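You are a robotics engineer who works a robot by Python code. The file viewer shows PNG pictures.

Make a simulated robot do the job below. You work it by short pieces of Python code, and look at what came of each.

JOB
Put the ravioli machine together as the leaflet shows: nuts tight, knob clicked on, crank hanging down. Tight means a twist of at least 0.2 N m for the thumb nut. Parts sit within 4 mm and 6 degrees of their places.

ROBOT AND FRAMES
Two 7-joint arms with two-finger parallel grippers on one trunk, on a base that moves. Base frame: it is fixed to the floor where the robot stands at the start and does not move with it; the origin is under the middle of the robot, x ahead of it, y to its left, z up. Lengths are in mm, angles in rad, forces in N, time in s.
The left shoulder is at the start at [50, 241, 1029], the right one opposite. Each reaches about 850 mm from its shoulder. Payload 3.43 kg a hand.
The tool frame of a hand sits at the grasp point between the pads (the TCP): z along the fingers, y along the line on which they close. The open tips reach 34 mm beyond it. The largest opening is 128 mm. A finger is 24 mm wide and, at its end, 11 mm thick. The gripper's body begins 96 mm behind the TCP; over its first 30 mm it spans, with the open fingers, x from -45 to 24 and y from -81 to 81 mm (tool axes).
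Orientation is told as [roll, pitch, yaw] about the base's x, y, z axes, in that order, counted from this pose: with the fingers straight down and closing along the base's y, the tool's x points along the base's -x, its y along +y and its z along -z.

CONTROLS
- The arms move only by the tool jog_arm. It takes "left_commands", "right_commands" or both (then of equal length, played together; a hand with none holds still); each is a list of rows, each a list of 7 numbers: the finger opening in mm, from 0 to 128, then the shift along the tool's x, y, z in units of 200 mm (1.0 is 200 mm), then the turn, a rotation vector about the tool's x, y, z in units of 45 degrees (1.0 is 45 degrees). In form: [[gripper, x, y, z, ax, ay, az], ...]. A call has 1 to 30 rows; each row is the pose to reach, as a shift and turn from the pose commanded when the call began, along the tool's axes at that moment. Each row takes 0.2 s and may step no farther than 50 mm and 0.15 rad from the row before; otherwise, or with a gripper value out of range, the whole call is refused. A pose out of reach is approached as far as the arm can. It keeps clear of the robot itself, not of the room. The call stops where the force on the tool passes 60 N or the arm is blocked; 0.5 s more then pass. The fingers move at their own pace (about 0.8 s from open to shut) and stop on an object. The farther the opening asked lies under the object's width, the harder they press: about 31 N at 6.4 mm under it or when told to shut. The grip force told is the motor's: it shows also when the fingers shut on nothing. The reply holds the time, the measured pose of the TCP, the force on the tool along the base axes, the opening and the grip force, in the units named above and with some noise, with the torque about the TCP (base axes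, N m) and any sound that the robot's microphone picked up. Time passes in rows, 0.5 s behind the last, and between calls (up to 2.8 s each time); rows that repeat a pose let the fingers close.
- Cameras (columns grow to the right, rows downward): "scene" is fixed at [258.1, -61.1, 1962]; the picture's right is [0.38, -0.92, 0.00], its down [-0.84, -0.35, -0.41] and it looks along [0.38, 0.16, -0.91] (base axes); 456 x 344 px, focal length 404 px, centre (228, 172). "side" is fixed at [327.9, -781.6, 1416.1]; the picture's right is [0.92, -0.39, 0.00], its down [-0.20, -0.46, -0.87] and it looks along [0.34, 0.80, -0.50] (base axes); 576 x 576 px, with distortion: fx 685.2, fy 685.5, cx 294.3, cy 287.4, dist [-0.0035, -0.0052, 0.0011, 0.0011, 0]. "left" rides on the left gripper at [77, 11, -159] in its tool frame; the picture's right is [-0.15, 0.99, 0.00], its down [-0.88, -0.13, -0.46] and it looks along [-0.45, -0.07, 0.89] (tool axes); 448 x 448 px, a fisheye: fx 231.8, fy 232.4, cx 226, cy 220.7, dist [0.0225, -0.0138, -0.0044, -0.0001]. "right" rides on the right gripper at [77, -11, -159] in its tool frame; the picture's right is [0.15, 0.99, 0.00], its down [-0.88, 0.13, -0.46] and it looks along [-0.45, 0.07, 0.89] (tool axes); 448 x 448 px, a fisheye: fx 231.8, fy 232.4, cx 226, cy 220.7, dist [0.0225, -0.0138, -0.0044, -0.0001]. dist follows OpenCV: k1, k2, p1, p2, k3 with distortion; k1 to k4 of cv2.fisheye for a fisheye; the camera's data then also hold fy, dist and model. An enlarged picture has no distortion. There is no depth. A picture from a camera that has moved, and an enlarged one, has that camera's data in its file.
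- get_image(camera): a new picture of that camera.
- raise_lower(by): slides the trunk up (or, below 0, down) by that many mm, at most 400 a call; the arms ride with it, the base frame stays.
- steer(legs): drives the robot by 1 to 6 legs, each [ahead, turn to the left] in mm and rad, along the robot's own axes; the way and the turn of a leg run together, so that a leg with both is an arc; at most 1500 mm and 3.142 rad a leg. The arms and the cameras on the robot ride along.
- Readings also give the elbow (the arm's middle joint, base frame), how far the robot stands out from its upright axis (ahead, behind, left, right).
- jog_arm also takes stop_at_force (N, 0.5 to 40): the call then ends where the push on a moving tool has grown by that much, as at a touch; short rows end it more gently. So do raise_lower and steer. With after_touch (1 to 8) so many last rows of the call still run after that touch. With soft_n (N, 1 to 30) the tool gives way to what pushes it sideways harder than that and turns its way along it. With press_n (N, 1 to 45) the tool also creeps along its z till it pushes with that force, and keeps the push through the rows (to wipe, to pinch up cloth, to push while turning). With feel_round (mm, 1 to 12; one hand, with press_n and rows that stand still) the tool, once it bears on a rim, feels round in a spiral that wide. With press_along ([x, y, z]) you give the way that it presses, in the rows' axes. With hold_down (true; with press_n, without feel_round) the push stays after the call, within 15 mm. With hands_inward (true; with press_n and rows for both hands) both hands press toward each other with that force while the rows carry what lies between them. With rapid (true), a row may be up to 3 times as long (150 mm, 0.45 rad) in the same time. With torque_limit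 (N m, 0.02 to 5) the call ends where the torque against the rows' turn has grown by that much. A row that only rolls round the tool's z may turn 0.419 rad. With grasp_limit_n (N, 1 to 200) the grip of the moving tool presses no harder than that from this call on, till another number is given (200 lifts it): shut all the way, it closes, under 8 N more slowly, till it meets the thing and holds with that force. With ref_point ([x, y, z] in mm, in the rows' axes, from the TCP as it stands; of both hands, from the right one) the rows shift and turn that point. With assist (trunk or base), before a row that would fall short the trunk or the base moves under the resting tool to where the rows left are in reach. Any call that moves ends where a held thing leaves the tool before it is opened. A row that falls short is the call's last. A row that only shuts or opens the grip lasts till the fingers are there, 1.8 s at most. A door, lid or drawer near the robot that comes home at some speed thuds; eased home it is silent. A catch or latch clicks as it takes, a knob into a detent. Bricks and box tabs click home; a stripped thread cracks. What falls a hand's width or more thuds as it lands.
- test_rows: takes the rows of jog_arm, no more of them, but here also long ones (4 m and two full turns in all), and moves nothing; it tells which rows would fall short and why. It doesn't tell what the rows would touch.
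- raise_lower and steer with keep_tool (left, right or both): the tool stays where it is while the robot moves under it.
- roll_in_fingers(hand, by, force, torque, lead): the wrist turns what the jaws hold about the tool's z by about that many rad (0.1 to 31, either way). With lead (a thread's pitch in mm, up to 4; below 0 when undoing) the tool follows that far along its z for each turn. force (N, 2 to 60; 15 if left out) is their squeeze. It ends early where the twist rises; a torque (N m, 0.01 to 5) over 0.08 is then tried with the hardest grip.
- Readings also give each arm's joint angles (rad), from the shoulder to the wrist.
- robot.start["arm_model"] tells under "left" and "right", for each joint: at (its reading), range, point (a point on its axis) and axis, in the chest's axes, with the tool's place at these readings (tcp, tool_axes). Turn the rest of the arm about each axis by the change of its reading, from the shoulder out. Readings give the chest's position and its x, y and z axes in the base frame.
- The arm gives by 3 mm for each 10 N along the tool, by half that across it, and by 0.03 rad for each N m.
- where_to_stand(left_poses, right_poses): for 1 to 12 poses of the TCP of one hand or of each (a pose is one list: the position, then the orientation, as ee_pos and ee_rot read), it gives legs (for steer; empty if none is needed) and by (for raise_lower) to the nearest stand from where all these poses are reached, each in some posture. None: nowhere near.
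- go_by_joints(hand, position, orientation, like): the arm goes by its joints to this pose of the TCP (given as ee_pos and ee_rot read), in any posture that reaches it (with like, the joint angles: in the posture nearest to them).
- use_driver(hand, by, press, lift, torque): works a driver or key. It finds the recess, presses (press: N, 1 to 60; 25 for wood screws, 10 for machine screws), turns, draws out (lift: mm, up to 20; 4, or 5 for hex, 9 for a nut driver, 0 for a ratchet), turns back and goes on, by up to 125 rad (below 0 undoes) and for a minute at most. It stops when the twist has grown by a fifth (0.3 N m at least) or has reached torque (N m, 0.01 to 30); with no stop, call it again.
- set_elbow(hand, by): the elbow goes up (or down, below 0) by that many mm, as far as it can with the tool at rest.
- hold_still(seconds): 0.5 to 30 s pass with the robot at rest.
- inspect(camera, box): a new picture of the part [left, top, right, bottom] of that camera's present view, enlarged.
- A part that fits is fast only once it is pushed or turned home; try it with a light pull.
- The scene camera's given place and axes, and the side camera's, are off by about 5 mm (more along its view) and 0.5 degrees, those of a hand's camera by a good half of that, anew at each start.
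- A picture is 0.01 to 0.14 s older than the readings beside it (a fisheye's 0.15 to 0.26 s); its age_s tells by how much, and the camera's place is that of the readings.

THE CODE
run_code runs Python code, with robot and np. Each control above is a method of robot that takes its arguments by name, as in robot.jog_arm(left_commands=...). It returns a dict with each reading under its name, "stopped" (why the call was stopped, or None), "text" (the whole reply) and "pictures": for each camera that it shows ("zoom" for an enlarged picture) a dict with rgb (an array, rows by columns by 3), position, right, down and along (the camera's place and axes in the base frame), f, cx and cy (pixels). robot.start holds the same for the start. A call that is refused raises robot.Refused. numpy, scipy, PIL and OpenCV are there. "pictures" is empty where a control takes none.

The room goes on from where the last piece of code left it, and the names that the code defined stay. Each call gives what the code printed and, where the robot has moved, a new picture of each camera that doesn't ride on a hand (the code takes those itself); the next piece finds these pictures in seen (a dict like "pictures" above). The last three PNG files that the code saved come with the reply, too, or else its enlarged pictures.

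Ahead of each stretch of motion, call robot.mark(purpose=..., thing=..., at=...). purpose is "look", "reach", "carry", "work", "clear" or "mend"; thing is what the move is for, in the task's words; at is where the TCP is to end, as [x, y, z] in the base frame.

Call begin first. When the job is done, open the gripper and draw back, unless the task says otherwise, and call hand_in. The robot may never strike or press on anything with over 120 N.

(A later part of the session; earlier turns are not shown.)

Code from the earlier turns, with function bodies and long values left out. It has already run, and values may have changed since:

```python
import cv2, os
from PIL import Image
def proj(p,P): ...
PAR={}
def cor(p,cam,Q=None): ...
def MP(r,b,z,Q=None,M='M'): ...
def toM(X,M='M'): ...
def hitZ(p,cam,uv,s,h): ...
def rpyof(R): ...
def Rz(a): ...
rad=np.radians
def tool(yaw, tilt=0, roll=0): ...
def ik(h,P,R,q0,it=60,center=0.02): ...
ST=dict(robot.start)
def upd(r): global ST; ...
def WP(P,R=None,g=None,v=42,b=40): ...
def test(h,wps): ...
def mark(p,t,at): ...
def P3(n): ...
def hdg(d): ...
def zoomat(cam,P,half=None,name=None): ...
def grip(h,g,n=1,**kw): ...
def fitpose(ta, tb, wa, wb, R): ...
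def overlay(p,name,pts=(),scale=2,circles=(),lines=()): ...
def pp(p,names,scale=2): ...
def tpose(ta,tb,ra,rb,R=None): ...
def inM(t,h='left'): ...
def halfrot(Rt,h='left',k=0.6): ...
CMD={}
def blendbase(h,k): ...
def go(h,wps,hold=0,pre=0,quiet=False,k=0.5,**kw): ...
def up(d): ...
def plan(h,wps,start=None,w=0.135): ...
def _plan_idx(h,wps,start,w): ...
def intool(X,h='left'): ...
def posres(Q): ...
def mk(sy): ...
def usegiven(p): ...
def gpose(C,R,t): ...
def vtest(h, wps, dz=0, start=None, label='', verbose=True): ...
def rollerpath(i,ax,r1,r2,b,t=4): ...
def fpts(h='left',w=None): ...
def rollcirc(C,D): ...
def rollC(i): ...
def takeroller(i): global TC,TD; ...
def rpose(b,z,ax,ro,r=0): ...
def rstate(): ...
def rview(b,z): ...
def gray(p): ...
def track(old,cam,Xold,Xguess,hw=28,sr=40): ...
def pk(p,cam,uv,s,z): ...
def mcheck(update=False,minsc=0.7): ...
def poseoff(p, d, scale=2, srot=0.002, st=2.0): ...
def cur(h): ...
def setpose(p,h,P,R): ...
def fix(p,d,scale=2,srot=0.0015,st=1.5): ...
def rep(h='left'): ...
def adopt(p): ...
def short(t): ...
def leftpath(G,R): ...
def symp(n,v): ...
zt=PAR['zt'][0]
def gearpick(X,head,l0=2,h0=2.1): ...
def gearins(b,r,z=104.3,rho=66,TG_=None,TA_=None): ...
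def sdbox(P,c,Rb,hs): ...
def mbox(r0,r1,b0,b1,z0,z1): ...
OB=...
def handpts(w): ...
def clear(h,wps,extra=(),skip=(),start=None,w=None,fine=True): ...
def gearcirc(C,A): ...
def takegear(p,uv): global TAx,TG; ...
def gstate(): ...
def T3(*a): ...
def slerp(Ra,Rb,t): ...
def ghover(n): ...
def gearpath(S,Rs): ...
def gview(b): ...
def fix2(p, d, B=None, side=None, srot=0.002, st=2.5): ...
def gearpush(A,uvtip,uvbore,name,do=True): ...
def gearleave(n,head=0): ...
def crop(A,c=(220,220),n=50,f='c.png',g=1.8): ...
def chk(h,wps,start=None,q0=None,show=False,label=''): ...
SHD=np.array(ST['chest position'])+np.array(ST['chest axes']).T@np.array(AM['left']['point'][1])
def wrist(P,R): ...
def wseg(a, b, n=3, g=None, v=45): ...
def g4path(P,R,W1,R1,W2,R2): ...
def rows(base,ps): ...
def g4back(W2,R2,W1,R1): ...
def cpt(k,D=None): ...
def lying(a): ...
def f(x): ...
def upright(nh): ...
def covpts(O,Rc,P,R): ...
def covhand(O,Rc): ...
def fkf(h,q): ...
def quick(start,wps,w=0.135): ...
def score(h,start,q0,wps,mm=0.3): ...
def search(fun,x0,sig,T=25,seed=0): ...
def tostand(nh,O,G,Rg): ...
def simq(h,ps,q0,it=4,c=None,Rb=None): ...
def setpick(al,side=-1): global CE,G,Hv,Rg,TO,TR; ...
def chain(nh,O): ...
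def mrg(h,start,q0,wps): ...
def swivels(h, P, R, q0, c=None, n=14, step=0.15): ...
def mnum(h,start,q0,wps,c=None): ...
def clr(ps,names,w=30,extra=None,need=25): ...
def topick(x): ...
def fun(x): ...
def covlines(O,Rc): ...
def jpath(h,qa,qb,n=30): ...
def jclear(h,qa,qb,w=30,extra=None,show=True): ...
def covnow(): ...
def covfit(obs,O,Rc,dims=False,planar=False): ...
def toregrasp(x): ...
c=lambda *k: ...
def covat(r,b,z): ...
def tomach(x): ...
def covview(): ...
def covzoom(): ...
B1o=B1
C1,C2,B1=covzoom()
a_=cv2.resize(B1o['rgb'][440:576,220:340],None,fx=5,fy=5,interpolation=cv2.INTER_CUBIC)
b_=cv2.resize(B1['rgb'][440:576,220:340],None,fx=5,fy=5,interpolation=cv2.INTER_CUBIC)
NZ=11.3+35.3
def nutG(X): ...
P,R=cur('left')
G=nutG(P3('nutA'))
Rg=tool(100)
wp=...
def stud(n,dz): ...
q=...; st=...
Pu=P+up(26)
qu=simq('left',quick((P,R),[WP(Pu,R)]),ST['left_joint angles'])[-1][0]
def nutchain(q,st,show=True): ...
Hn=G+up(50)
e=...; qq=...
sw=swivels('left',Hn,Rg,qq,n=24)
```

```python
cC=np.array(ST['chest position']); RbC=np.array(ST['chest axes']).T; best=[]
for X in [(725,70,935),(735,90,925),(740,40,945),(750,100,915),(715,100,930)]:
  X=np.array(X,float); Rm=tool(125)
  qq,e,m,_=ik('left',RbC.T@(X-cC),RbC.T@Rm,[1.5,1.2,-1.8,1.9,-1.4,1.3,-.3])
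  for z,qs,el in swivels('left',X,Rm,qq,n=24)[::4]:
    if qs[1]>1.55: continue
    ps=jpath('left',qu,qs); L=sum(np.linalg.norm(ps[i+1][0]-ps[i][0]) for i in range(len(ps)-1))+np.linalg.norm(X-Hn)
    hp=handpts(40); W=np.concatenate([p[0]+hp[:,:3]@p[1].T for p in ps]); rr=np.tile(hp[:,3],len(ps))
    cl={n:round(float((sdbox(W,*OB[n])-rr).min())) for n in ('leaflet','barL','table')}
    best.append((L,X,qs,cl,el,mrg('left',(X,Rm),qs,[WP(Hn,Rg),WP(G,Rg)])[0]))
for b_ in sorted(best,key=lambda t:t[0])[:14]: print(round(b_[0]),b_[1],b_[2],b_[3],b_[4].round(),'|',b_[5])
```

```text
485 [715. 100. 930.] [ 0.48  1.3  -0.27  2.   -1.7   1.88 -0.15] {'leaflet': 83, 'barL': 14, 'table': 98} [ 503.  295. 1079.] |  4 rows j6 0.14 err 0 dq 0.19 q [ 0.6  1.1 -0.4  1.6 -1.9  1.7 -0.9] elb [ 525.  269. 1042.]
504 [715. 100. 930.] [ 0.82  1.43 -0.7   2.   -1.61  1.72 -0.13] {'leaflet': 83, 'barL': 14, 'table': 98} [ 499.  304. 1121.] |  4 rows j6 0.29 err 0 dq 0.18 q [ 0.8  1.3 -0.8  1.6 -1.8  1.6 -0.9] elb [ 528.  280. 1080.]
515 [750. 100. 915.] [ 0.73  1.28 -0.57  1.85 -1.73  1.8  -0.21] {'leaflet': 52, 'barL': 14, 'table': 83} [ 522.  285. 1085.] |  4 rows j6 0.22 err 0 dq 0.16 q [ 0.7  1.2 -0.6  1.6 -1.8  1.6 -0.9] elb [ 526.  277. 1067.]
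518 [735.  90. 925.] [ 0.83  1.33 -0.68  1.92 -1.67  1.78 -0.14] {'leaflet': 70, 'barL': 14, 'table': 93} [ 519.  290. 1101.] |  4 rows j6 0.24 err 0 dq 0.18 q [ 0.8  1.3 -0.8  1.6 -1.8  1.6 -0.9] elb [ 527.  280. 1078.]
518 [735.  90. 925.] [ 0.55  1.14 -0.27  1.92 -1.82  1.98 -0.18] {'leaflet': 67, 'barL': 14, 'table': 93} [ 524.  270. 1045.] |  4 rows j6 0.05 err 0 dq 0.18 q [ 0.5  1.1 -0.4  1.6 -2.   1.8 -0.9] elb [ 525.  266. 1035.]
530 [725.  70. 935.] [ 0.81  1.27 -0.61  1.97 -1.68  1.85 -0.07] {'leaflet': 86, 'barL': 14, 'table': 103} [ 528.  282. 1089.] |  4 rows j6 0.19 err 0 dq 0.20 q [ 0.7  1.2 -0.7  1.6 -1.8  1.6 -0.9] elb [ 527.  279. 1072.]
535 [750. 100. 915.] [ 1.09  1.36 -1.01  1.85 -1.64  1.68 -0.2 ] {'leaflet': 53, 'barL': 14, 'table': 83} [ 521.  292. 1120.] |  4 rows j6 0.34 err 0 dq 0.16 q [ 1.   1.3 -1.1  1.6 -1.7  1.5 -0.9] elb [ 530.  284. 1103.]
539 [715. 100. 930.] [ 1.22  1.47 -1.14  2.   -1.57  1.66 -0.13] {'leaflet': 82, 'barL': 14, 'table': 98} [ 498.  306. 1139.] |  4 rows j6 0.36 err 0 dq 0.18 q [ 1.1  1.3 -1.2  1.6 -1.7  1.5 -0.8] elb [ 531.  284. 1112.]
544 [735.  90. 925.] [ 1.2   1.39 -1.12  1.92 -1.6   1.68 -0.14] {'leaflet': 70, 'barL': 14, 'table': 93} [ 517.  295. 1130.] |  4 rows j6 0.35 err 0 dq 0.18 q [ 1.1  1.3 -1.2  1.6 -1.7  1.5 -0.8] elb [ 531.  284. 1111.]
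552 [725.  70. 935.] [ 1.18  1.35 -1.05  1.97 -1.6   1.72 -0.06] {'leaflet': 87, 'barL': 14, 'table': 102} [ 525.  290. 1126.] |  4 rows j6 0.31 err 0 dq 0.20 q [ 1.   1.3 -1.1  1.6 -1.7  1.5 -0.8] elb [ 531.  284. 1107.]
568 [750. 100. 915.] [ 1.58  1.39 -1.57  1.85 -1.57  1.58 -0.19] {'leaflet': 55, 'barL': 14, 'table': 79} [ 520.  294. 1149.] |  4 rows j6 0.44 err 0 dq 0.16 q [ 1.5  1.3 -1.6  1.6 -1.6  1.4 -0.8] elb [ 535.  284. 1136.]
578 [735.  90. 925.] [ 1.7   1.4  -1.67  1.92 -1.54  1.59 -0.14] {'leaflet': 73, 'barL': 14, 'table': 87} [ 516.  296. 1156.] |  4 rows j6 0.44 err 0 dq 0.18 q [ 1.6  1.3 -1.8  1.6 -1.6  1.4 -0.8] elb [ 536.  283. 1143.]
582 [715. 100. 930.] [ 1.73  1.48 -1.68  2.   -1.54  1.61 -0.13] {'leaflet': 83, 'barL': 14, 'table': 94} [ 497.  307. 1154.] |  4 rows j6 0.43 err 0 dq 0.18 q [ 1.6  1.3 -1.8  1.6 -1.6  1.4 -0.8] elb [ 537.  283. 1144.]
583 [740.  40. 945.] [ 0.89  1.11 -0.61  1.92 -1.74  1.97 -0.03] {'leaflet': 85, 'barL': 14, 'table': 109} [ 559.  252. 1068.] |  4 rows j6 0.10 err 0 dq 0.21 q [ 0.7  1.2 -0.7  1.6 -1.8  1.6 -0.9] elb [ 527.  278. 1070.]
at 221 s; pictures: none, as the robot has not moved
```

```python
GC=nutG(P3('nutC')); OB['guard']=(np.array([419,598,zt+10]),Rz(rad(21)),np.array([90,25,10.]))
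for yaw in (160,185):
  Rg=tool(yaw); Hn=GC+up(70)
  qq,e,m,_=ik('left',RbC.T@(Hn-cC),RbC.T@Rg,[1.5,2.1,-1.8,1.5,-1.4,1.5,-.8])
  for z,qs,el in swivels('left',Hn,Rg,qq,n=24)[::5]:
    ps=jpath('left',qu,qs); L=sum(np.linalg.norm(ps[i+1][0]-ps[i][0]) for i in range(len(ps)-1))
    print(yaw,el.round(),qs,'len',round(L),'of',round(np.linalg.norm(Hn-Pu))); jclear('left',qu,qs,40)
    s,q=mrg('left',(Hn,Rg),qs,[WP(GC,Rg)])
    for lab,ws in [('BL',[WP(GC+up(60),Rg),WP([590,300,900],tool(yaw-25)),WP([690,90,940],tool(110)),WP(stud('BL',150),tool(85))])]:
        print('      ',lab,mrg('left',(GC,Rg),q,ws)[0])
```

```text
160 [ 425.  265. 1339.] [ 0.03  2.29 -1.62  1.46  0.01  0.83 -1.66] len 704 of 652
 joint path clearance {'leaflet': 40.5, 'frame': 14.9, 'hopper': 35.8, 'cover': -4.6, 'barL': 5.2}
   [(672, -130, 980), (690, -53, 951), (700, 28, 932), (700, 114, 921), (686, 205, 914), (653, 299, 911), (595, 391, 911), (512, 474, 914)]
       BL 15 rows j2 0.00 err 0 dq 0.29 q [-0.7  2.6  0.6  1.8 -0.9  1.1 -0.7] elb [ 579.  126. 1344.]
160 [ 383.  277. 1334.] [ 0.27  2.3  -1.62  1.46 -0.31  0.85 -1.44] len 728 of 652
 joint path clearance {'leaflet': 56.2, 'frame': 18.1, 'hopper': 49.5, 'cover': 0.5, 'barL': 7.4}
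   [(672, -130, 980), (704, -50, 962), (724, 39, 953), (727, 134, 951), (709, 231, 949), (667, 326, 945), (601, 410, 935), (512, 478, 920)]
       BL 15 rows j2 0.00 err 0 dq 0.20 q [-0.7  2.6  0.6  1.8 -0.9  1.1 -0.7] elb [ 579.  126. 1344.]
160 [ 497.  245. 1323.] [-0.37  2.28 -1.62  1.46  0.53  0.9  -2.  ] len 690 of 652
 joint path clearance {'leaflet': 26.6, 'frame': 14.7, 'rack': 12.4, 'table': 25.2, 'hopper': 9.0, 'cover': -6.8, 'barL': 5.0, 'knob': 36.2}
   [(672, -130, 980), (665, -56, 935), (655, 14, 905), (646, 84, 884), (636, 164, 870), (615, 258, 865), (574, 362, 874), (508, 467, 904)]
       BL 15 rows j2 0.00 err 0 dq 0.34 q [-0.7  2.6  0.6  1.8 -0.9  1.1 -0.7] elb [ 579.  126. 1344.]
160 [ 312.  297. 1298.] [ 0.69  2.31 -1.61  1.46 -0.81  1.01 -1.13] len 795 of 652
 joint path clearance {'frame': 27.7, 'hopper': 53.0, 'cover': 20.3, 'barL': 12.7}
   [(672, -130, 980), (724, -42, 984), (756, 60, 999), (760, 170, 1016), (732, 277, 1023), (676, 371, 1013), (599, 444, 982), (510, 486, 930)]
       BL 15 rows j2 0.02 err 0 dq 0.25 q [-0.7  2.5  0.6  1.8 -0.9  1.2 -0.6] elb [ 581.  130. 1340.]
160 [ 275.  307. 1258.] [ 0.98  2.32 -1.59  1.46 -1.09  1.18 -1.  ] len 853 of 652
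 joint path clearance {'frame': 28.6, 'hopper': 53.0, 'cover': 22.3, 'barL': 13.6}
   [(672, -130, 980), (735, -36, 1000), (771, 75, 1034), (770, 193, 1064), (732, 306, 1076), (667, 400, 1060), (587, 464, 1011), (506, 491, 936)]
       BL 15 rows j6 0.00 err 0 dq 0.22 q [ 1.4  0.8 -1.   1.8 -1.6  2.  -0.4] elb [ 639.  155. 1108.]
160 [ 592.  220. 1224.] [-1.14  2.26 -1.6   1.46  1.26  1.31 -2.35] len 730 of 652
 joint path clearance {'leaflet': 42.5, 'frame': 13.6, 'rack': -24.0, 'table': -20.7, 'hopper': 43.6, 'cover': -3.0, 'barL': 13.6, 'knob': 17.5}
   [(672, -130, 980), (618, -51, 912), (567, 4, 880), (539, 50, 860), (530, 110, 838), (526, 202, 821), (513, 325, 831), (492, 460, 891)]
       BL 15 rows j2 0.00 err 0 dq 0.52 q [-0.7  2.6  0.6  1.8 -0.9  1.1 -0.7] elb [ 579.  126. 1344.]
160 [ 244.  317. 1125.] [ 1.69  2.32 -1.56  1.46 -1.66  1.66 -0.91] len 1027 of 652
 joint path clearance {'frame': 28.6, 'hopper': 53.0, 'cover': 22.3, 'barL': 13.6}
   [(672, -130, 980), (756, -20, 1044), (786, 113, 1126), (757, 252, 1187), (685, 376, 1199), (598, 466, 1153), (527, 508, 1059), (490, 500, 944)]
       BL 15 rows j2 0.23 err 0 dq 0.15 q [ 1.8  0.9 -1.6  1.8 -1.4  1.7 -0.4] elb [ 627.  177. 1199.]
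160 [ 280.  307. 1034.] [ 2.2   2.31 -1.53  1.46 -2.08  2.   -1.02] len 1180 of 652
 joint path clearance {'frame': 28.6, 'hopper': 53.0, 'cover': 22.3, 'barL': 13.6}
   [(672, -130, 980), (768, -7, 1078), (785, 143, 1194), (723, 298, 1270), (618, 429, 1267), (521, 511, 1187), (470, 533, 1062), (477, 505, 941)]
       BL 15 rows j6 0.00 err 0 dq 0.19 q [ 2.3  0.7 -2.2  1.8 -1.1  1.3 -0.5] elb [ 602.  160. 1290.]
185 [ 427.  265. 1339.] [ 0.02  2.29 -1.62  1.46  0.02  0.83 -1.23] len 704 of 652
 joint path clearance {'leaflet': 36.5, 'frame': 14.9, 'hopper': 34.8, 'cover': -5.0, 'barL': 5.2}
   [(672, -130, 980), (689, -53, 950), (699, 27, 931), (699, 113, 920), (685, 204, 913), (652, 298, 910), (595, 390, 910), (511, 473, 913)]
       BL 17 rows j2 0.00 err 0 dq 0.26 q [-0.7  2.6  0.6  1.8 -0.9  1.1 -0.7] elb [ 579.  126. 1344.]
185 [ 385.  277. 1334.] [ 0.25  2.3  -1.62  1.46 -0.29  0.85 -1.02] len 726 of 652
 joint path clearance {'leaflet': 52.4, 'frame': 18.0, 'hopper': 51.3, 'cover': -0.0, 'barL': 7.3}
   [(672, -130, 980), (703, -50, 961), (723, 38, 952), (726, 133, 949), (708, 230, 947), (667, 324, 943), (601, 409, 934), (512, 478, 919)]
       BL 17 rows j2 0.00 err 0 dq 0.20 q [-0.7  2.6  0.6  1.8 -0.9  1.1 -0.7] elb [ 579.  126. 1344.]
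185 [ 499.  245. 1322.] [-0.38  2.28 -1.62  1.46  0.55  0.91 -1.57] len 690 of 652
 joint path clearance {'leaflet': 23.0, 'frame': 14.6, 'rack': 10.0, 'table': 26.0, 'hopper': 16.9, 'cover': -7.1, 'barL': 5.2, 'knob': 31.0}
   [(672, -130, 980), (664, -56, 934), (653, 13, 904), (645, 84, 884), (634, 163, 869), (614, 256, 864), (573, 361, 873), (507, 467, 903)]
       BL 17 rows j2 0.00 err 0 dq 0.34 q [-0.7  2.6  0.6  1.8 -0.9  1.1 -0.7] elb [ 579.  126. 1344.]
185 [ 314.  296. 1300.] [ 0.68  2.31 -1.61  1.46 -0.8   1.01 -0.7 ] len 793 of 652
 joint path clearance {'frame': 27.5, 'hopper': 58.2, 'cover': 20.0, 'barL': 12.5}
   [(672, -130, 980), (724, -42, 983), (755, 59, 998), (759, 169, 1014), (732, 276, 1021), (676, 370, 1011), (599, 443, 981), (510, 486, 930)]
       BL 17 rows j2 0.04 err 0 dq 0.24 q [-0.7  2.5  0.7  1.8 -0.9  1.2 -0.6] elb [ 584.  135. 1334.]
185 [ 277.  307. 1260.] [ 0.96  2.32 -1.59  1.46 -1.08  1.17 -0.57] len 850 of 652
 joint path clearance {'frame': 28.6, 'hopper': 58.2, 'cover': 22.3, 'barL': 13.6}
   [(672, -130, 980), (735, -36, 1000), (770, 74, 1032), (769, 192, 1062), (733, 304, 1074), (668, 399, 1058), (588, 463, 1010), (506, 491, 936)]
       BL 17 rows j6 0.00 err 0 dq 0.21 q [ 1.4  0.8 -1.   1.8 -1.6  2.  -0.4] elb [ 639.  155. 1108.]
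185 [ 251.  314. 1208.] [ 1.26  2.32 -1.58  1.46 -1.33  1.37 -0.49] len 918 of 652
 joint path clearance {'frame': 28.6, 'hopper': 58.2, 'cover': 22.3, 'barL': 13.6}
   [(672, -130, 980), (744, -30, 1018), (780, 90, 1070), (771, 216, 1114), (721, 334, 1129), (647, 427, 1102), (567, 483, 1036), (500, 495, 941)]
       BL 17 rows j6 0.08 err 0 dq 0.15 q [ 1.4  0.8 -1.1  1.8 -1.6  1.9 -0.4] elb [ 638.  163. 1126.]
185 [ 247.  316. 1108.] [ 1.78  2.32 -1.55  1.46 -1.73  1.73 -0.48] len 1052 of 652
 joint path clearance {'frame': 28.6, 'hopper': 58.2, 'cover': 22.3, 'barL': 13.6}
   [(672, -130, 980), (758, -18, 1050), (786, 118, 1137), (753, 259, 1202), (675, 385, 1213), (586, 474, 1161), (518, 513, 1061), (488, 501, 944)]
       BL 17 rows j2 0.23 err 0 dq 0.15 q [ 1.9  0.9 -1.7  1.8 -1.3  1.6 -0.4] elb [ 624.  177. 1214.]
at 221 s; pictures: none, as the robot has not moved
```

```python
q0=np.array(ST['left_joint angles'])
for yaw in (170,200,230):
  Rg=tool(yaw)
  for m1,m2 in [((680,110,965),(560,340,930)),((670,90,965),(500,310,930)),((680,110,1000),(520,330,1000))]:
    wo=[WP(P+up(26),R,g=40,v=20,b=14),WP(m1,slerp(R,Rg,.35),v=45,b=120),WP(m2,slerp(R,Rg,.8),v=45,b=120),WP(GC+up(45),Rg,v=42,b=15),WP(GC+up(20),Rg,v=20)]
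    s,q=mrg('left',(P,R),q0,wo+[WP(GC,Rg)]); print(yaw,m1,m2,s)
    for ws in ([WP(GC+up(45),Rg),WP([560,320,885],tool(yaw-25)),WP([690,90,900],tool(110)),WP(stud('BL',165)+[-20,50,0],tool(90)),WP(stud('BL',150),tool(85))],):
        print('      back',mrg('left',(GC,Rg),q,ws)[0])
```

```text
170 (680, 110, 965) (560, 340, 930) 16 rows j6 0.00 err 0 dq 0.25 q [-1.1  0.8  1.4  1.4 -2.   1.7 -0.8] elb [ 256.  303. 1043.]
      back 16 rows j1 0.05 err 0 dq 0.20 q [-1.   2.4  1.   1.8 -1.2  1.4 -0.5] elb [ 608.  167. 1270.]
170 (670, 90, 965) (500, 310, 930) 16 rows j6 0.00 err 0 dq 0.25 q [-1.1  0.8  1.4  1.4 -1.9  1.7 -0.8] elb [ 253.  305. 1052.]
      back 16 rows j1 0.00 err 0 dq 0.19 q [-1.   2.3  1.1  1.8 -1.2  1.5 -0.5] elb [ 611.  170. 1260.]
170 (680, 110, 1000) (520, 330, 1000) 17 rows j1 0.00 err 24 dq 0.51 q [-1.1  0.8  1.4  1.4 -1.9  1.7 -0.8] elb [ 254.  305. 1051.]
      back 16 rows j1 0.00 err 0 dq 0.19 q [-1.   2.3  1.1  1.8 -1.2  1.4 -0.5] elb [ 611.  170. 1261.]
200 (680, 110, 965) (560, 340, 930) 16 rows j6 0.00 err 0 dq 0.27 q [-1.   0.8  1.4  1.4 -2.   1.7 -0.3] elb [ 257.  302. 1041.]
      back 18 rows j1 0.06 err 0 dq 0.14 q [-1.   2.3  1.1  1.8 -1.2  1.4 -0.5] elb [ 610.  169. 1266.]
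200 (670, 90, 965) (500, 310, 930) 16 rows j6 0.00 err 0 dq 0.26 q [-1.1  0.8  1.4  1.4 -1.9  1.7 -0.3] elb [ 254.  305. 1051.]
      back 18 rows j1 0.00 err 0 dq 0.14 q [-1.   2.3  1.1  1.8 -1.2  1.5 -0.5] elb [ 613.  171. 1255.]
200 (680, 110, 1000) (520, 330, 1000) 17 rows j1 0.00 err 24 dq 0.54 q [-1.1  0.8  1.4  1.4 -1.9  1.7 -0.3] elb [ 254.  305. 1050.]
      back 18 rows j1 0.00 err 0 dq 0.14 q [-1.   2.3  1.1  1.8 -1.2  1.5 -0.5] elb [ 613.  171. 1255.]
230 (680, 110, 965) (560, 340, 930) 16 rows j6 0.00 err 0 dq 0.29 q [-1.   0.8  1.4  1.4 -2.   1.7  0.2] elb [ 258.  302. 1039.]
      back 22 rows j1 0.07 err 0 dq 0.14 q [-1.   2.3  1.1  1.8 -1.2  1.4 -0.5] elb [ 611.  170. 1263.]
230 (670, 90, 965) (500, 310, 930) 16 rows j6 0.00 err 0 dq 0.28 q [-1.1  0.8  1.4  1.4 -1.9  1.7  0.3] elb [ 254.  304. 1050.]
      back 22 rows j1 0.01 err 0 dq 0.14 q [-1.1  2.3  1.2  1.8 -1.2  1.5 -0.5] elb [ 614.  172. 1252.]
230 (680, 110, 1000) (520, 330, 1000) 17 rows j1 0.00 err 24 dq 0.59 q [-1.1  0.8  1.4  1.4 -1.9  1.7  0.3] elb [ 254.  304. 1050.]
      back 22 rows j1 0.01 err 0 dq 0.14 q [-1.1  2.3  1.2  1.8 -1.2  1.5 -0.5] elb [ 614.  172. 1252.]
at 221 s; pictures: none, as the robot has not moved
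```

```python
G=nutG(P3('nutA')); Rg=tool(100); Hn=G+up(45); best=[]
qq,e,m,_=ik('left',RbC.T@(Hn-cC),RbC.T@Rg,[1.5,1.2,-1.8,1.6,-1.4,1.3,-.8]); SW=swivels('left',Hn,Rg,qq,n=24)
for X in [(705,50,940),(700,80,930),(715,90,925),(690,100,925),(730,100,915)]:
  X=np.array(X,float); Rm=tool(135)
  w1=[WP(P+up(26),R,g=40,v=20,b=14),WP(X,Rm,v=42)]; q_=simq('left',quick((P,R),w1),q0)[-1][0]
  for z,qs,el in SW[::3]:
    ps=jpath('left',q_,qs); L=sum(np.linalg.norm(ps[i+1][0]-ps[i][0]) for i in range(len(ps)-1))+np.linalg.norm(X-Pu)
    hp=handpts(40); W=np.concatenate([p[0]+hp[:,:3]@p[1].T for p in ps]); rr=np.tile(hp[:,3],len(ps))
    cl={n:round(float((sdbox(W,*OB[n])-rr).min())) for n in ('leaflet','table')}
    if qs[0]>1: best.append((L,X,q_,qs,cl))
for b_ in sorted(best,key=lambda t:t[0])[:12]: print(round(b_[0]),*b_[1:])
```

```text
377 [690. 100. 925.] [-0.7   1.62  0.72  2.1  -1.53  1.57  0.08] [ 1.33  1.34 -1.35  1.6  -1.62  1.56 -0.84] {'leaflet': 37, 'table': 47}
378 [690. 100. 925.] [-0.7   1.62  0.72  2.1  -1.53  1.57  0.08] [ 1.05  1.32 -1.01  1.6  -1.69  1.63 -0.85] {'leaflet': 31, 'table': 51}
380 [700.  80. 930.] [-0.75  1.72  0.75  2.07 -1.48  1.51  0.12] [ 1.33  1.34 -1.35  1.6  -1.62  1.56 -0.84] {'leaflet': 28, 'table': 48}
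383 [700.  80. 930.] [-0.75  1.72  0.75  2.07 -1.48  1.51  0.12] [ 1.05  1.32 -1.01  1.6  -1.69  1.63 -0.85] {'leaflet': 24, 'table': 53}
387 [690. 100. 925.] [-0.7   1.62  0.72  2.1  -1.53  1.57  0.08] [ 1.71  1.34 -1.8   1.6  -1.54  1.47 -0.84] {'leaflet': 47, 'table': 39}
388 [700.  80. 930.] [-0.75  1.72  0.75  2.07 -1.48  1.51  0.12] [ 1.71  1.34 -1.8   1.6  -1.54  1.47 -0.84] {'leaflet': 35, 'table': 39}
390 [715.  90. 925.] [-0.77  1.74  0.74  2.   -1.48  1.49  0.06] [ 1.33  1.34 -1.35  1.6  -1.62  1.56 -0.84] {'leaflet': 21, 'table': 46}
392 [715.  90. 925.] [-0.77  1.74  0.74  2.   -1.48  1.49  0.06] [ 1.05  1.32 -1.01  1.6  -1.69  1.63 -0.85] {'leaflet': 17, 'table': 51}
394 [705.  50. 940.] [-0.8   1.84  0.79  2.06 -1.42  1.46  0.19] [ 1.33  1.34 -1.35  1.6  -1.62  1.56 -0.84] {'leaflet': 22, 'table': 51}
396 [705.  50. 940.] [-0.8   1.84  0.79  2.06 -1.42  1.46  0.19] [ 1.05  1.32 -1.01  1.6  -1.69  1.63 -0.85] {'leaflet': 17, 'table': 55}
398 [715.  90. 925.] [-0.77  1.74  0.74  2.   -1.48  1.49  0.06] [ 1.71  1.34 -1.8   1.6  -1.54  1.47 -0.84] {'leaflet': 27, 'table': 37}
401 [705.  50. 940.] [-0.8   1.84  0.79  2.06 -1.42  1.46  0.19] [ 1.71  1.34 -1.8   1.6  -1.54  1.47 -0.84] {'leaflet': 27, 'table': 42}
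at 221 s; pictures: none, as the robot has not moved
```

```python
def byjoints(h,X,Rm,qs):
    r=upd(robot.go_by_joints(hand=h,position=[float(v) for v in X],orientation=[float(v) for v in rpyof(Rm)],like=[float(v) for v in qs])); CMD.clear(); rep(h); return r
def jmin(h,qa,qb,names,w=40):
    ps=jpath(h,qa,qb); hp=handpts(w); W=np.concatenate([p[0]+hp[:,:3]@p[1].T for p in ps]); rr=np.tile(hp[:,3],len(ps))
    return {n:round(float((sdbox(W,*OB[n])-rr).min())) for n in names}
X=np.array([690,100,925.]); w1=[WP(P+up(26),R,g=40,v=20,b=14),WP([688,-10,965],slerp(R,tool(135),.5),v=45,b=80),WP(X,tool(135),v=45)]
clear('left',w1); t=test('left',w1)
Hn=G+up(32); qs=simq('left',[(Hn,Rg)]*3,[1.71,1.34,-1.8,1.6,-1.54,1.47,-0.84])[-1][0]
def nuthover(X):
    A=zoomat('left',X,half=50); overlay(A,'a.png',pts=[X],circles=[(X,[0,0,1],3),(X,[0,0,1],12.5)]); print('pred',proj(cor(A,'left'),X)*2); return A
if 'short' not in t['text']:
    mark('reach','thumb nut',G); r=go('left',w1)
    cl=jmin('left',ST['left_joint angles'],qs,('leaflet','table','knob','small')); print(cl)
    if not r['stopped'] and cl['leaflet']>20 and cl['table']>22:
        byjoints('left',Hn,Rg,qs); A=nuthover(P3('nutA'))
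```

```text
clearance {'frame': (10.4, 0.0, (-6, 26, 28)), 'cover': (7.0, 0.0, (-6, -26, 28)), 'barL': (-4.6, 0.0, (-6, 26, 28))}
13 rows: every row is in reach
t=223.6 | pos [689.91 101.14 924.49] rpy [  0.11  -0.01 135.33] F [-0.2  0.4  0.6] T [ 0.04 -0.01  0.03] w 40.7 gf 0.1 
   q [-0.65  1.63  0.67  2.09 -1.52  1.56  0.08] elb [ 480.6  315.1 1163. ] chest z 1147.9
   read-given [-0.22  0.31 -0.18] [-1.29 -3.42  3.08]
   err [-0.09  1.14 -0.51] [-0.07  0.09  0.33]
{'leaflet': 44, 'table': 29, 'knob': 32, 'small': 30}
t=228.4 | pos [794.76 145.99 877.25] rpy [  0.13   0.03 100.01] F [-0.2  0.6  0. ] T [-0.04  0.02 -0.02] w 40.7 gf 0.1 
   q [-0.74  2.05  0.31  1.59 -1.19  1.1  -0.92] elb [ 548.3  252.8 1243.2] chest z 1147.5
   read-given [0.28 0.42 0.7 ] [-2.45  0.68 -0.75]
pred [446.61 468.3 ]
at 228 s; pictures: scene, side, a.png
```

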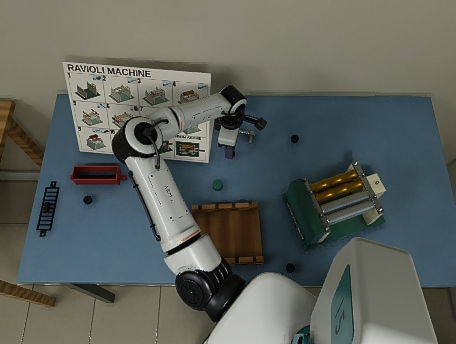

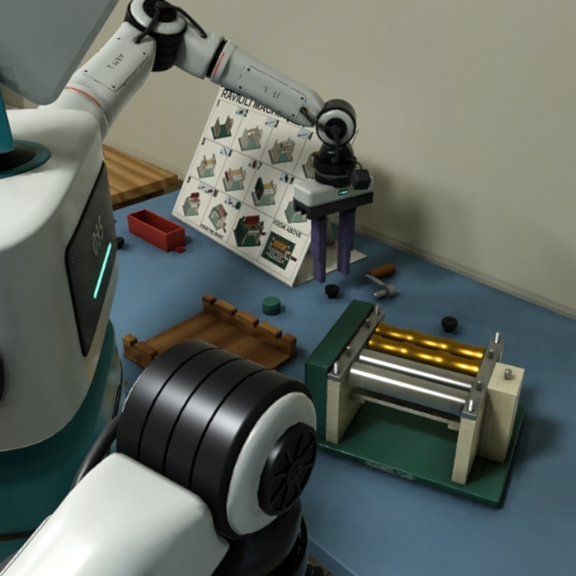

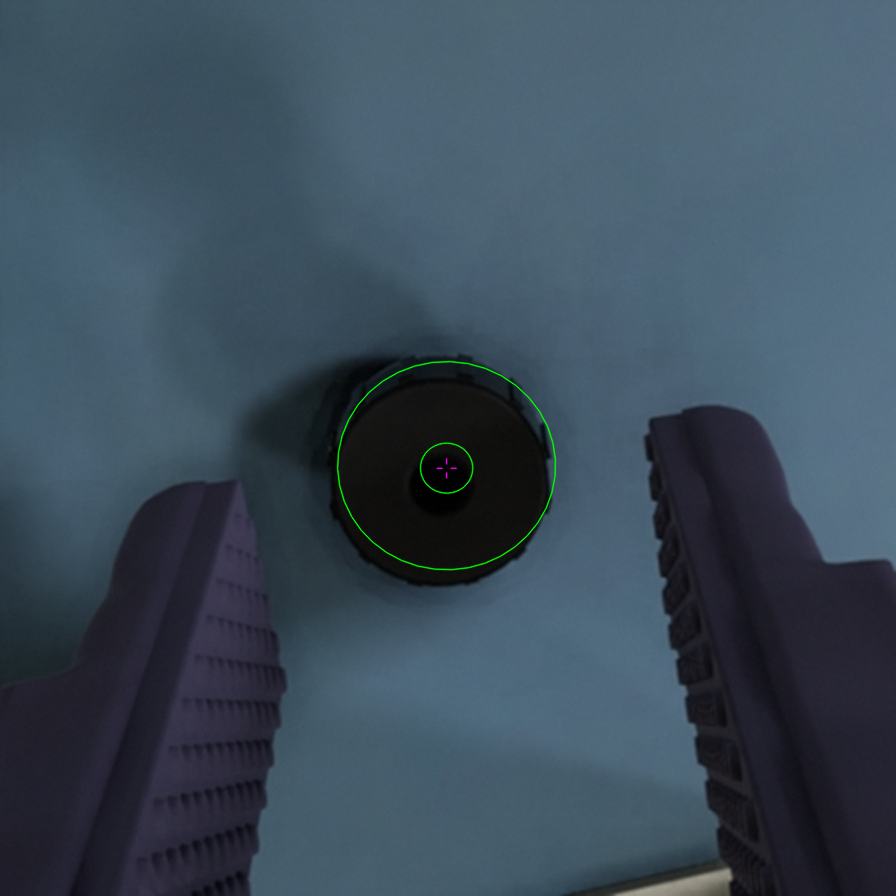

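```python
print(ST['text'])
Z=zoomat('scene',np.array([770,130,810.]),half=60); overlay(Z,'b.png',pts=['nutA','crtip',np.array([680,148,zt+20]),np.array([744,202,804.]),np.array([889,245,1063.])],scale=2.5)
qn=np.array(ST['left_joint angles']); 
for z,qs,el in swivels('left',Hn,Rg,qn,n=20)[::2]: print(el.round(),qs)
```

```text
time: 228.4
left_ee_pos: [796.6, 146.3, 877.8]
left_ee_rot: [0.003, 0.002, 1.745]
left_contact_force: [-0.2, 0.6, 0.0]
left_wrist_torque: [-0.04, 0.02, -0.02]
left_width: 40.7
left_grasp_force: 0.1
left_joint angles: [-0.744, 2.047, 0.307, 1.593, -1.192, 1.1, -0.915]
left_elbow: [548.3, 252.8, 1243.2]
right_ee_pos: [378.8, -589.0, 1000.5]
right_ee_rot: [0.001, -0.002, -0.305]
right_contact_force: [0.4, 0.0, -0.1]
right_wrist_torque: [0.0, 0.02, -0.01]
right_width: 60.2
right_grasp_force: 0.1
right_joint angles: [2.327, 1.618, -1.913, 2.445, -1.269, 1.855, -2.264]
right_elbow: [128.2, -727.7, 1148.3]
trunk travel left (down, up): [-320.0, 81.0]
robot x, y, heading: [238.3, -189.8, -0.305]
stands out: [502.0, 280.0, 578.0, 615.0]
chest position: [237.9, -184.4, 1147.5]
chest axes: [[0.9538, -0.3003, 0.0001], [0.3003, 0.9538, 0.0], [-0.0001, 0.0, 1.0]]
[ 583.  151. 1325.] [-0.71  2.53 -0.21  1.6  -0.45  0.73 -1.33]
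[ 575.  179. 1313.] [-0.69  2.42 -0.12  1.6  -0.66  0.79 -1.19]
[ 566.  208. 1296.] [-0.68  2.3  -0.    1.6  -0.86  0.87 -1.07]
[ 557.  234. 1272.] [-0.69  2.17  0.14  1.6  -1.04  0.98 -0.97]
[ 546.  264. 1230.] [-0.79  2.    0.41  1.6  -1.26  1.15 -0.88]
[ 541.  275. 1205.] [-0.92  1.91  0.62  1.6  -1.36  1.25 -0.86]
[ 538.  281. 1185.] [-1.07  1.86  0.84  1.6  -1.44  1.32 -0.84]
at 228 s; pictures: b.png
```

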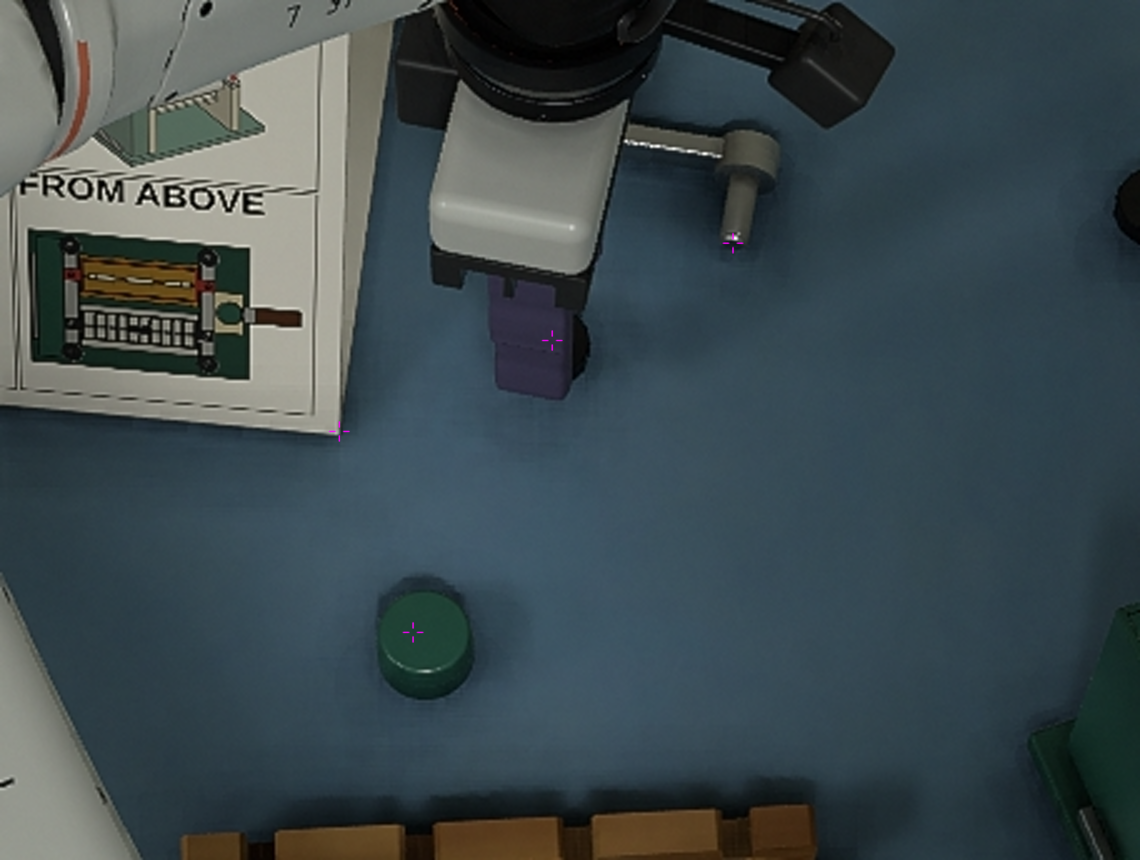

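```python
def nutgrab(A,uv,Rg):
    X=hitZ(A,'left',uv,2,PAR['hnut'][0]); G=nutG(X); print(X)
    r=go('left',[WP(G+up(12),Rg,v=16,b=4),WP(G,Rg,v=8)] if cur('left')[0][2]-G[2]>22 else [WP(G,Rg,v=9)],k=1)
    if not r['stopped'] and np.linalg.norm(ST['left_contact_force'])<3: grip('left',15)
    P,R=cur('left'); T=P+R@[0,0,NZ-19.85]; A=zoomat('left',T,half=38); overlay(A,'a.png',pts=[T],circles=[(T,R[:,2],3),(T,R[:,2],12.5)]); print('axis at',proj(cor(A,'left'),T)*2)
    B=zoomat('side',X,half=48); overlay(B,'b.png',pts=[P+R@[x,y,34.3] for x in (-12,12) for y in (-12.5,12.5)])
    return A,B
A,B=nutgrab(A,(441,482),Rg)
```

```text
[796.76 146.93 818.3 ]
t=229.7 | pos [796.92 146.43 844.59] rpy [-0.19 -0.09 99.99] F [ 0.1 -0.1 -0.3] T [ 0.03  0.01 -0.01] w 40.7 gf 0.1 
   q [-0.85  2.06  0.32  1.57 -1.2   1.   -0.91] elb [ 559.6  247.9 1233.3] chest z 1147.5
   read-given [-0.43 -0.06  0.63] [-0.62 -1.05  1.26]
   err [ 0.16 -0.5  -0.47] [ 0.12 -0.18 -0.01]
t=230.4 | pos [796.97 146.42 844.58] rpy [-0.19 -0.08 99.98] F [ 0.7  0.1 -0.2] T [-0.01  0.01  0.01] w 23.7 gf 25.7 
   q [-0.85  2.06  0.32  1.57 -1.2   1.01 -0.91] elb [ 559.6  247.9 1233.3] chest z 1147.5
   read-given [-0.53 -0.04  0.64] [-0.49 -1.14  1.45]
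axis at [451.47 461.08]
at 230 s; pictures: scene, side, a.png, b.png
```

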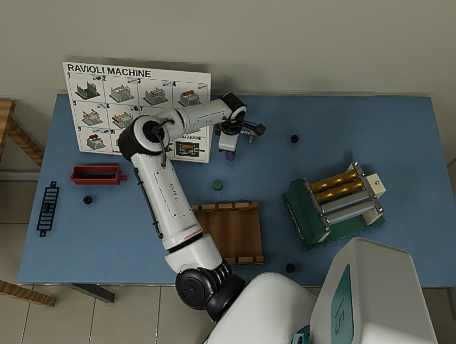

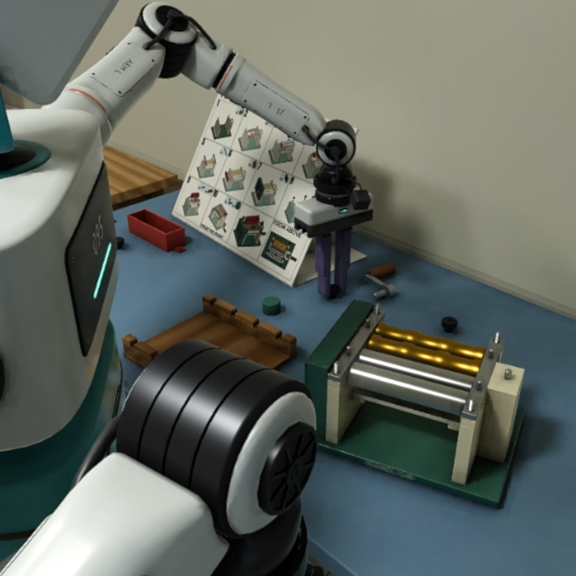

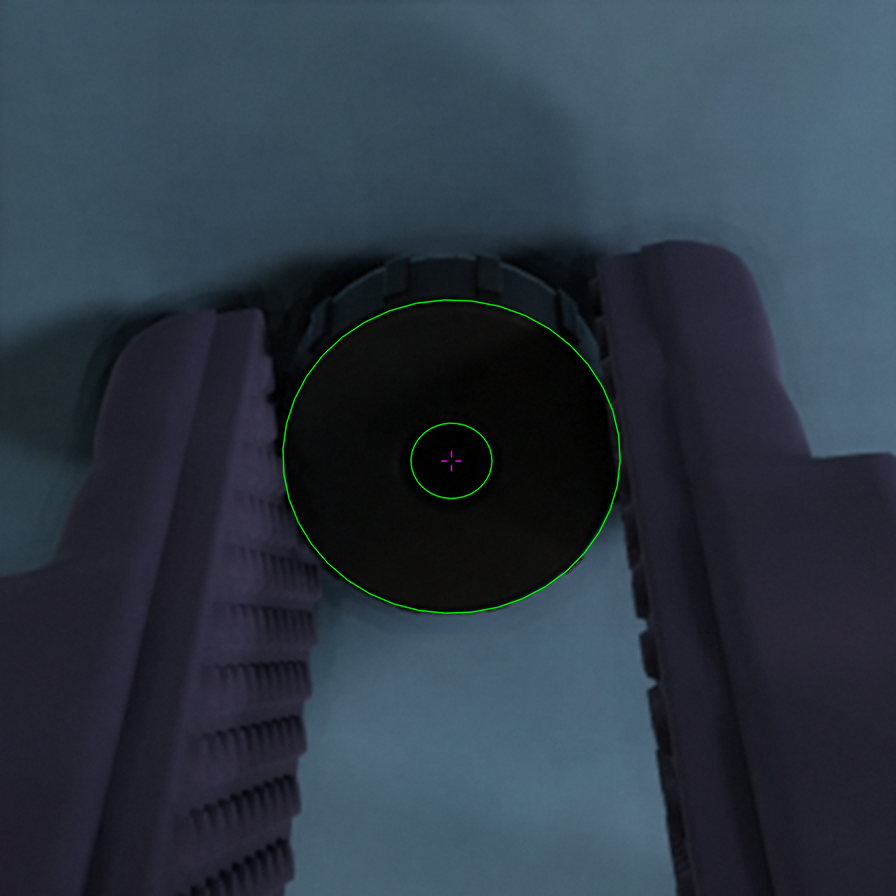

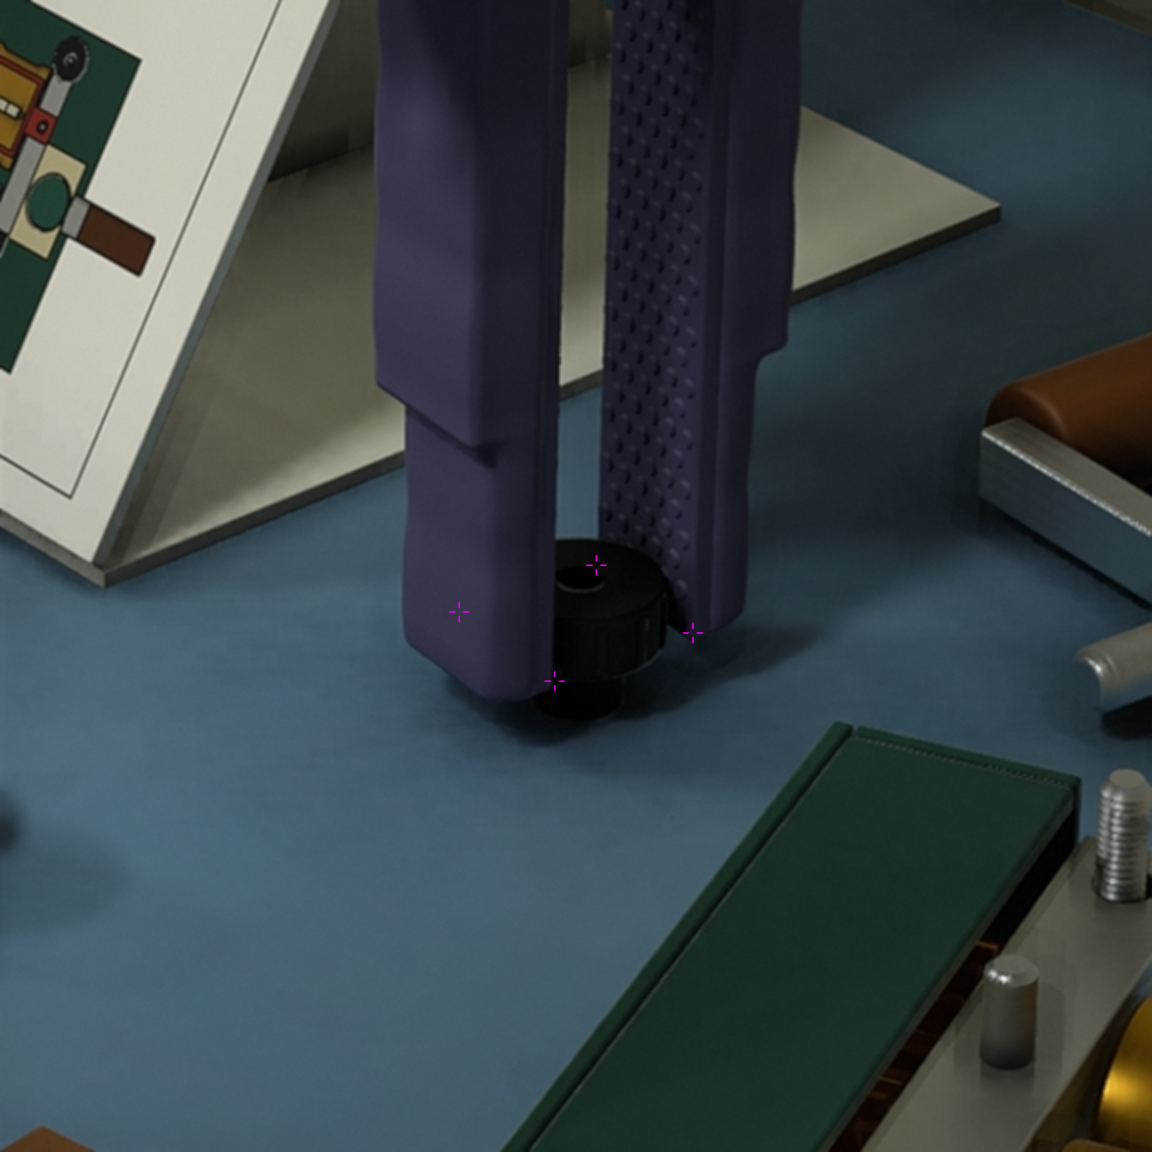

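```python
NE=np.array([[0,0,34,12.5],[0,0,41,6.]])
P,R=cur('left'); TN=np.array([-0.2,-0.3,P[2]-zt])   # hub's lower face in the tool
def nutat(n,z,Rn): return P3('stud'+n)*[1,1,0]+[0,0,zt+z]-Rn@TN
def nutview(n):
    P,R=cur('left'); H=P+R@TN; St=P3('stud'+n); print('hub',toM(H),'stud',toM(St))
    m=toM(St); sr,sb=np.sign(m[0]),np.sign(m[1])
    pts=[St,MP(81.1*sr,34.4*sb,131),MP(81.1*sr,-34.4*sb,131),MP(81.1*sr,73.9*sb,118.7)]
    A=zoomat('left',(H+St)/2,half=60); overlay(A,'a.png',pts=pts,circles=[(H-R[:,2]*19.85,R[:,2],3.2),(H-R[:,2]*19.85,R[:,2],12.3)])
    B=zoomat('side',(H+St)/2,half=48); overlay(B,'b.png',pts=[St],circles=[(H,R[:,2],6.3)])
    C=zoomat('scene',(H+St)/2,half=38); overlay(C,'c.png',pts=[St],circles=[(H,R[:,2],6.3)],scale=2.5)
    f=lambda p,c,X,s=2:tuple((proj(cor(p,c),X)*s).round().astype(int).tolist())
    print('hand',[f(A,'left',X) for X in pts],'nut top',f(A,'left',H-R[:,2]*19.85)); print('side hub',f(B,'side',H),'stud',f(B,'side',St),'scene hub',f(C,'scene',H,2.5),'stud',f(C,'scene',St,2.5))
    return A,B,C
Rn=tool(80); S=nutat('BL',141,Rn)
wp=[WP(P+up(35)+[-5,-8,0],R,v=30,b=25),WP(np.array([770,30,S[2]+18]),slerp(R,Rn,.5),v=45,b=70),WP(S+up(14),Rn,v=35,b=10),WP(S,Rn,v=10)]
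clear('left',wp,extra=NE,w=24); chk('left',wp+[WP(S-up(22),Rn)]); t=test('left',wp+[WP(S-up(22),Rn)])
if 'short' not in t['text']:
    mark('carry','thumb nut',S-up(9)); r=go('left',wp,hold=1); A,B,C=nutview('BL')
```

```text
clearance {'frame': (21.1, 0.96, (0, 0, 41)), 'table': (6.9, 0.0, (0, 0, 41)), 'cover': (15.1, 0.96, (0, 0, 41)), 'small': (24.5, 0.0, (6, -18, 28)), 'barL': (6.1, 0.96, (0, 0, 41))}
 11 rows; joint margins [0.36 0.03 1.91 0.71 1.66 0.75 2.11] err 0.1 max dq 0.09 q_end [-0.77  2.54  0.64  1.8  -0.98  1.11 -0.69] elb [ 593.  130. 1324.] links {}
11 rows: every row is in reach
t=233.1 | pos [742.44 -97.81 985.52] rpy [-0.01  0.01 79.84] F [ 1.5 -0.9 -0.6] T [-0.02 -0.01  0.01] w 23.7 gf 25.9 
   q [-0.8   2.47  0.76  1.79 -1.03  1.23 -0.66] elb [ 598.1  144.2 1312.4] chest z 1147.8
   read-given [-0.67  0.01  1.36] [ 1.45 -1.53  0.86]
   err [-0.7   0.6  -0.06] [-0.01 -0.01 -0.16]
hub [-82.01  73.76 140.94] stud [-81.11  73.89 133.45]
hand [(442, 457), (593, 197), (918, -352), (442, 423)] nut top (448, 536)
side hub (570, 543) stud (574, 600) scene hub (578, 429) stud (575, 443)
at 233 s; pictures: scene, side, a.png, b.png, c.png
```

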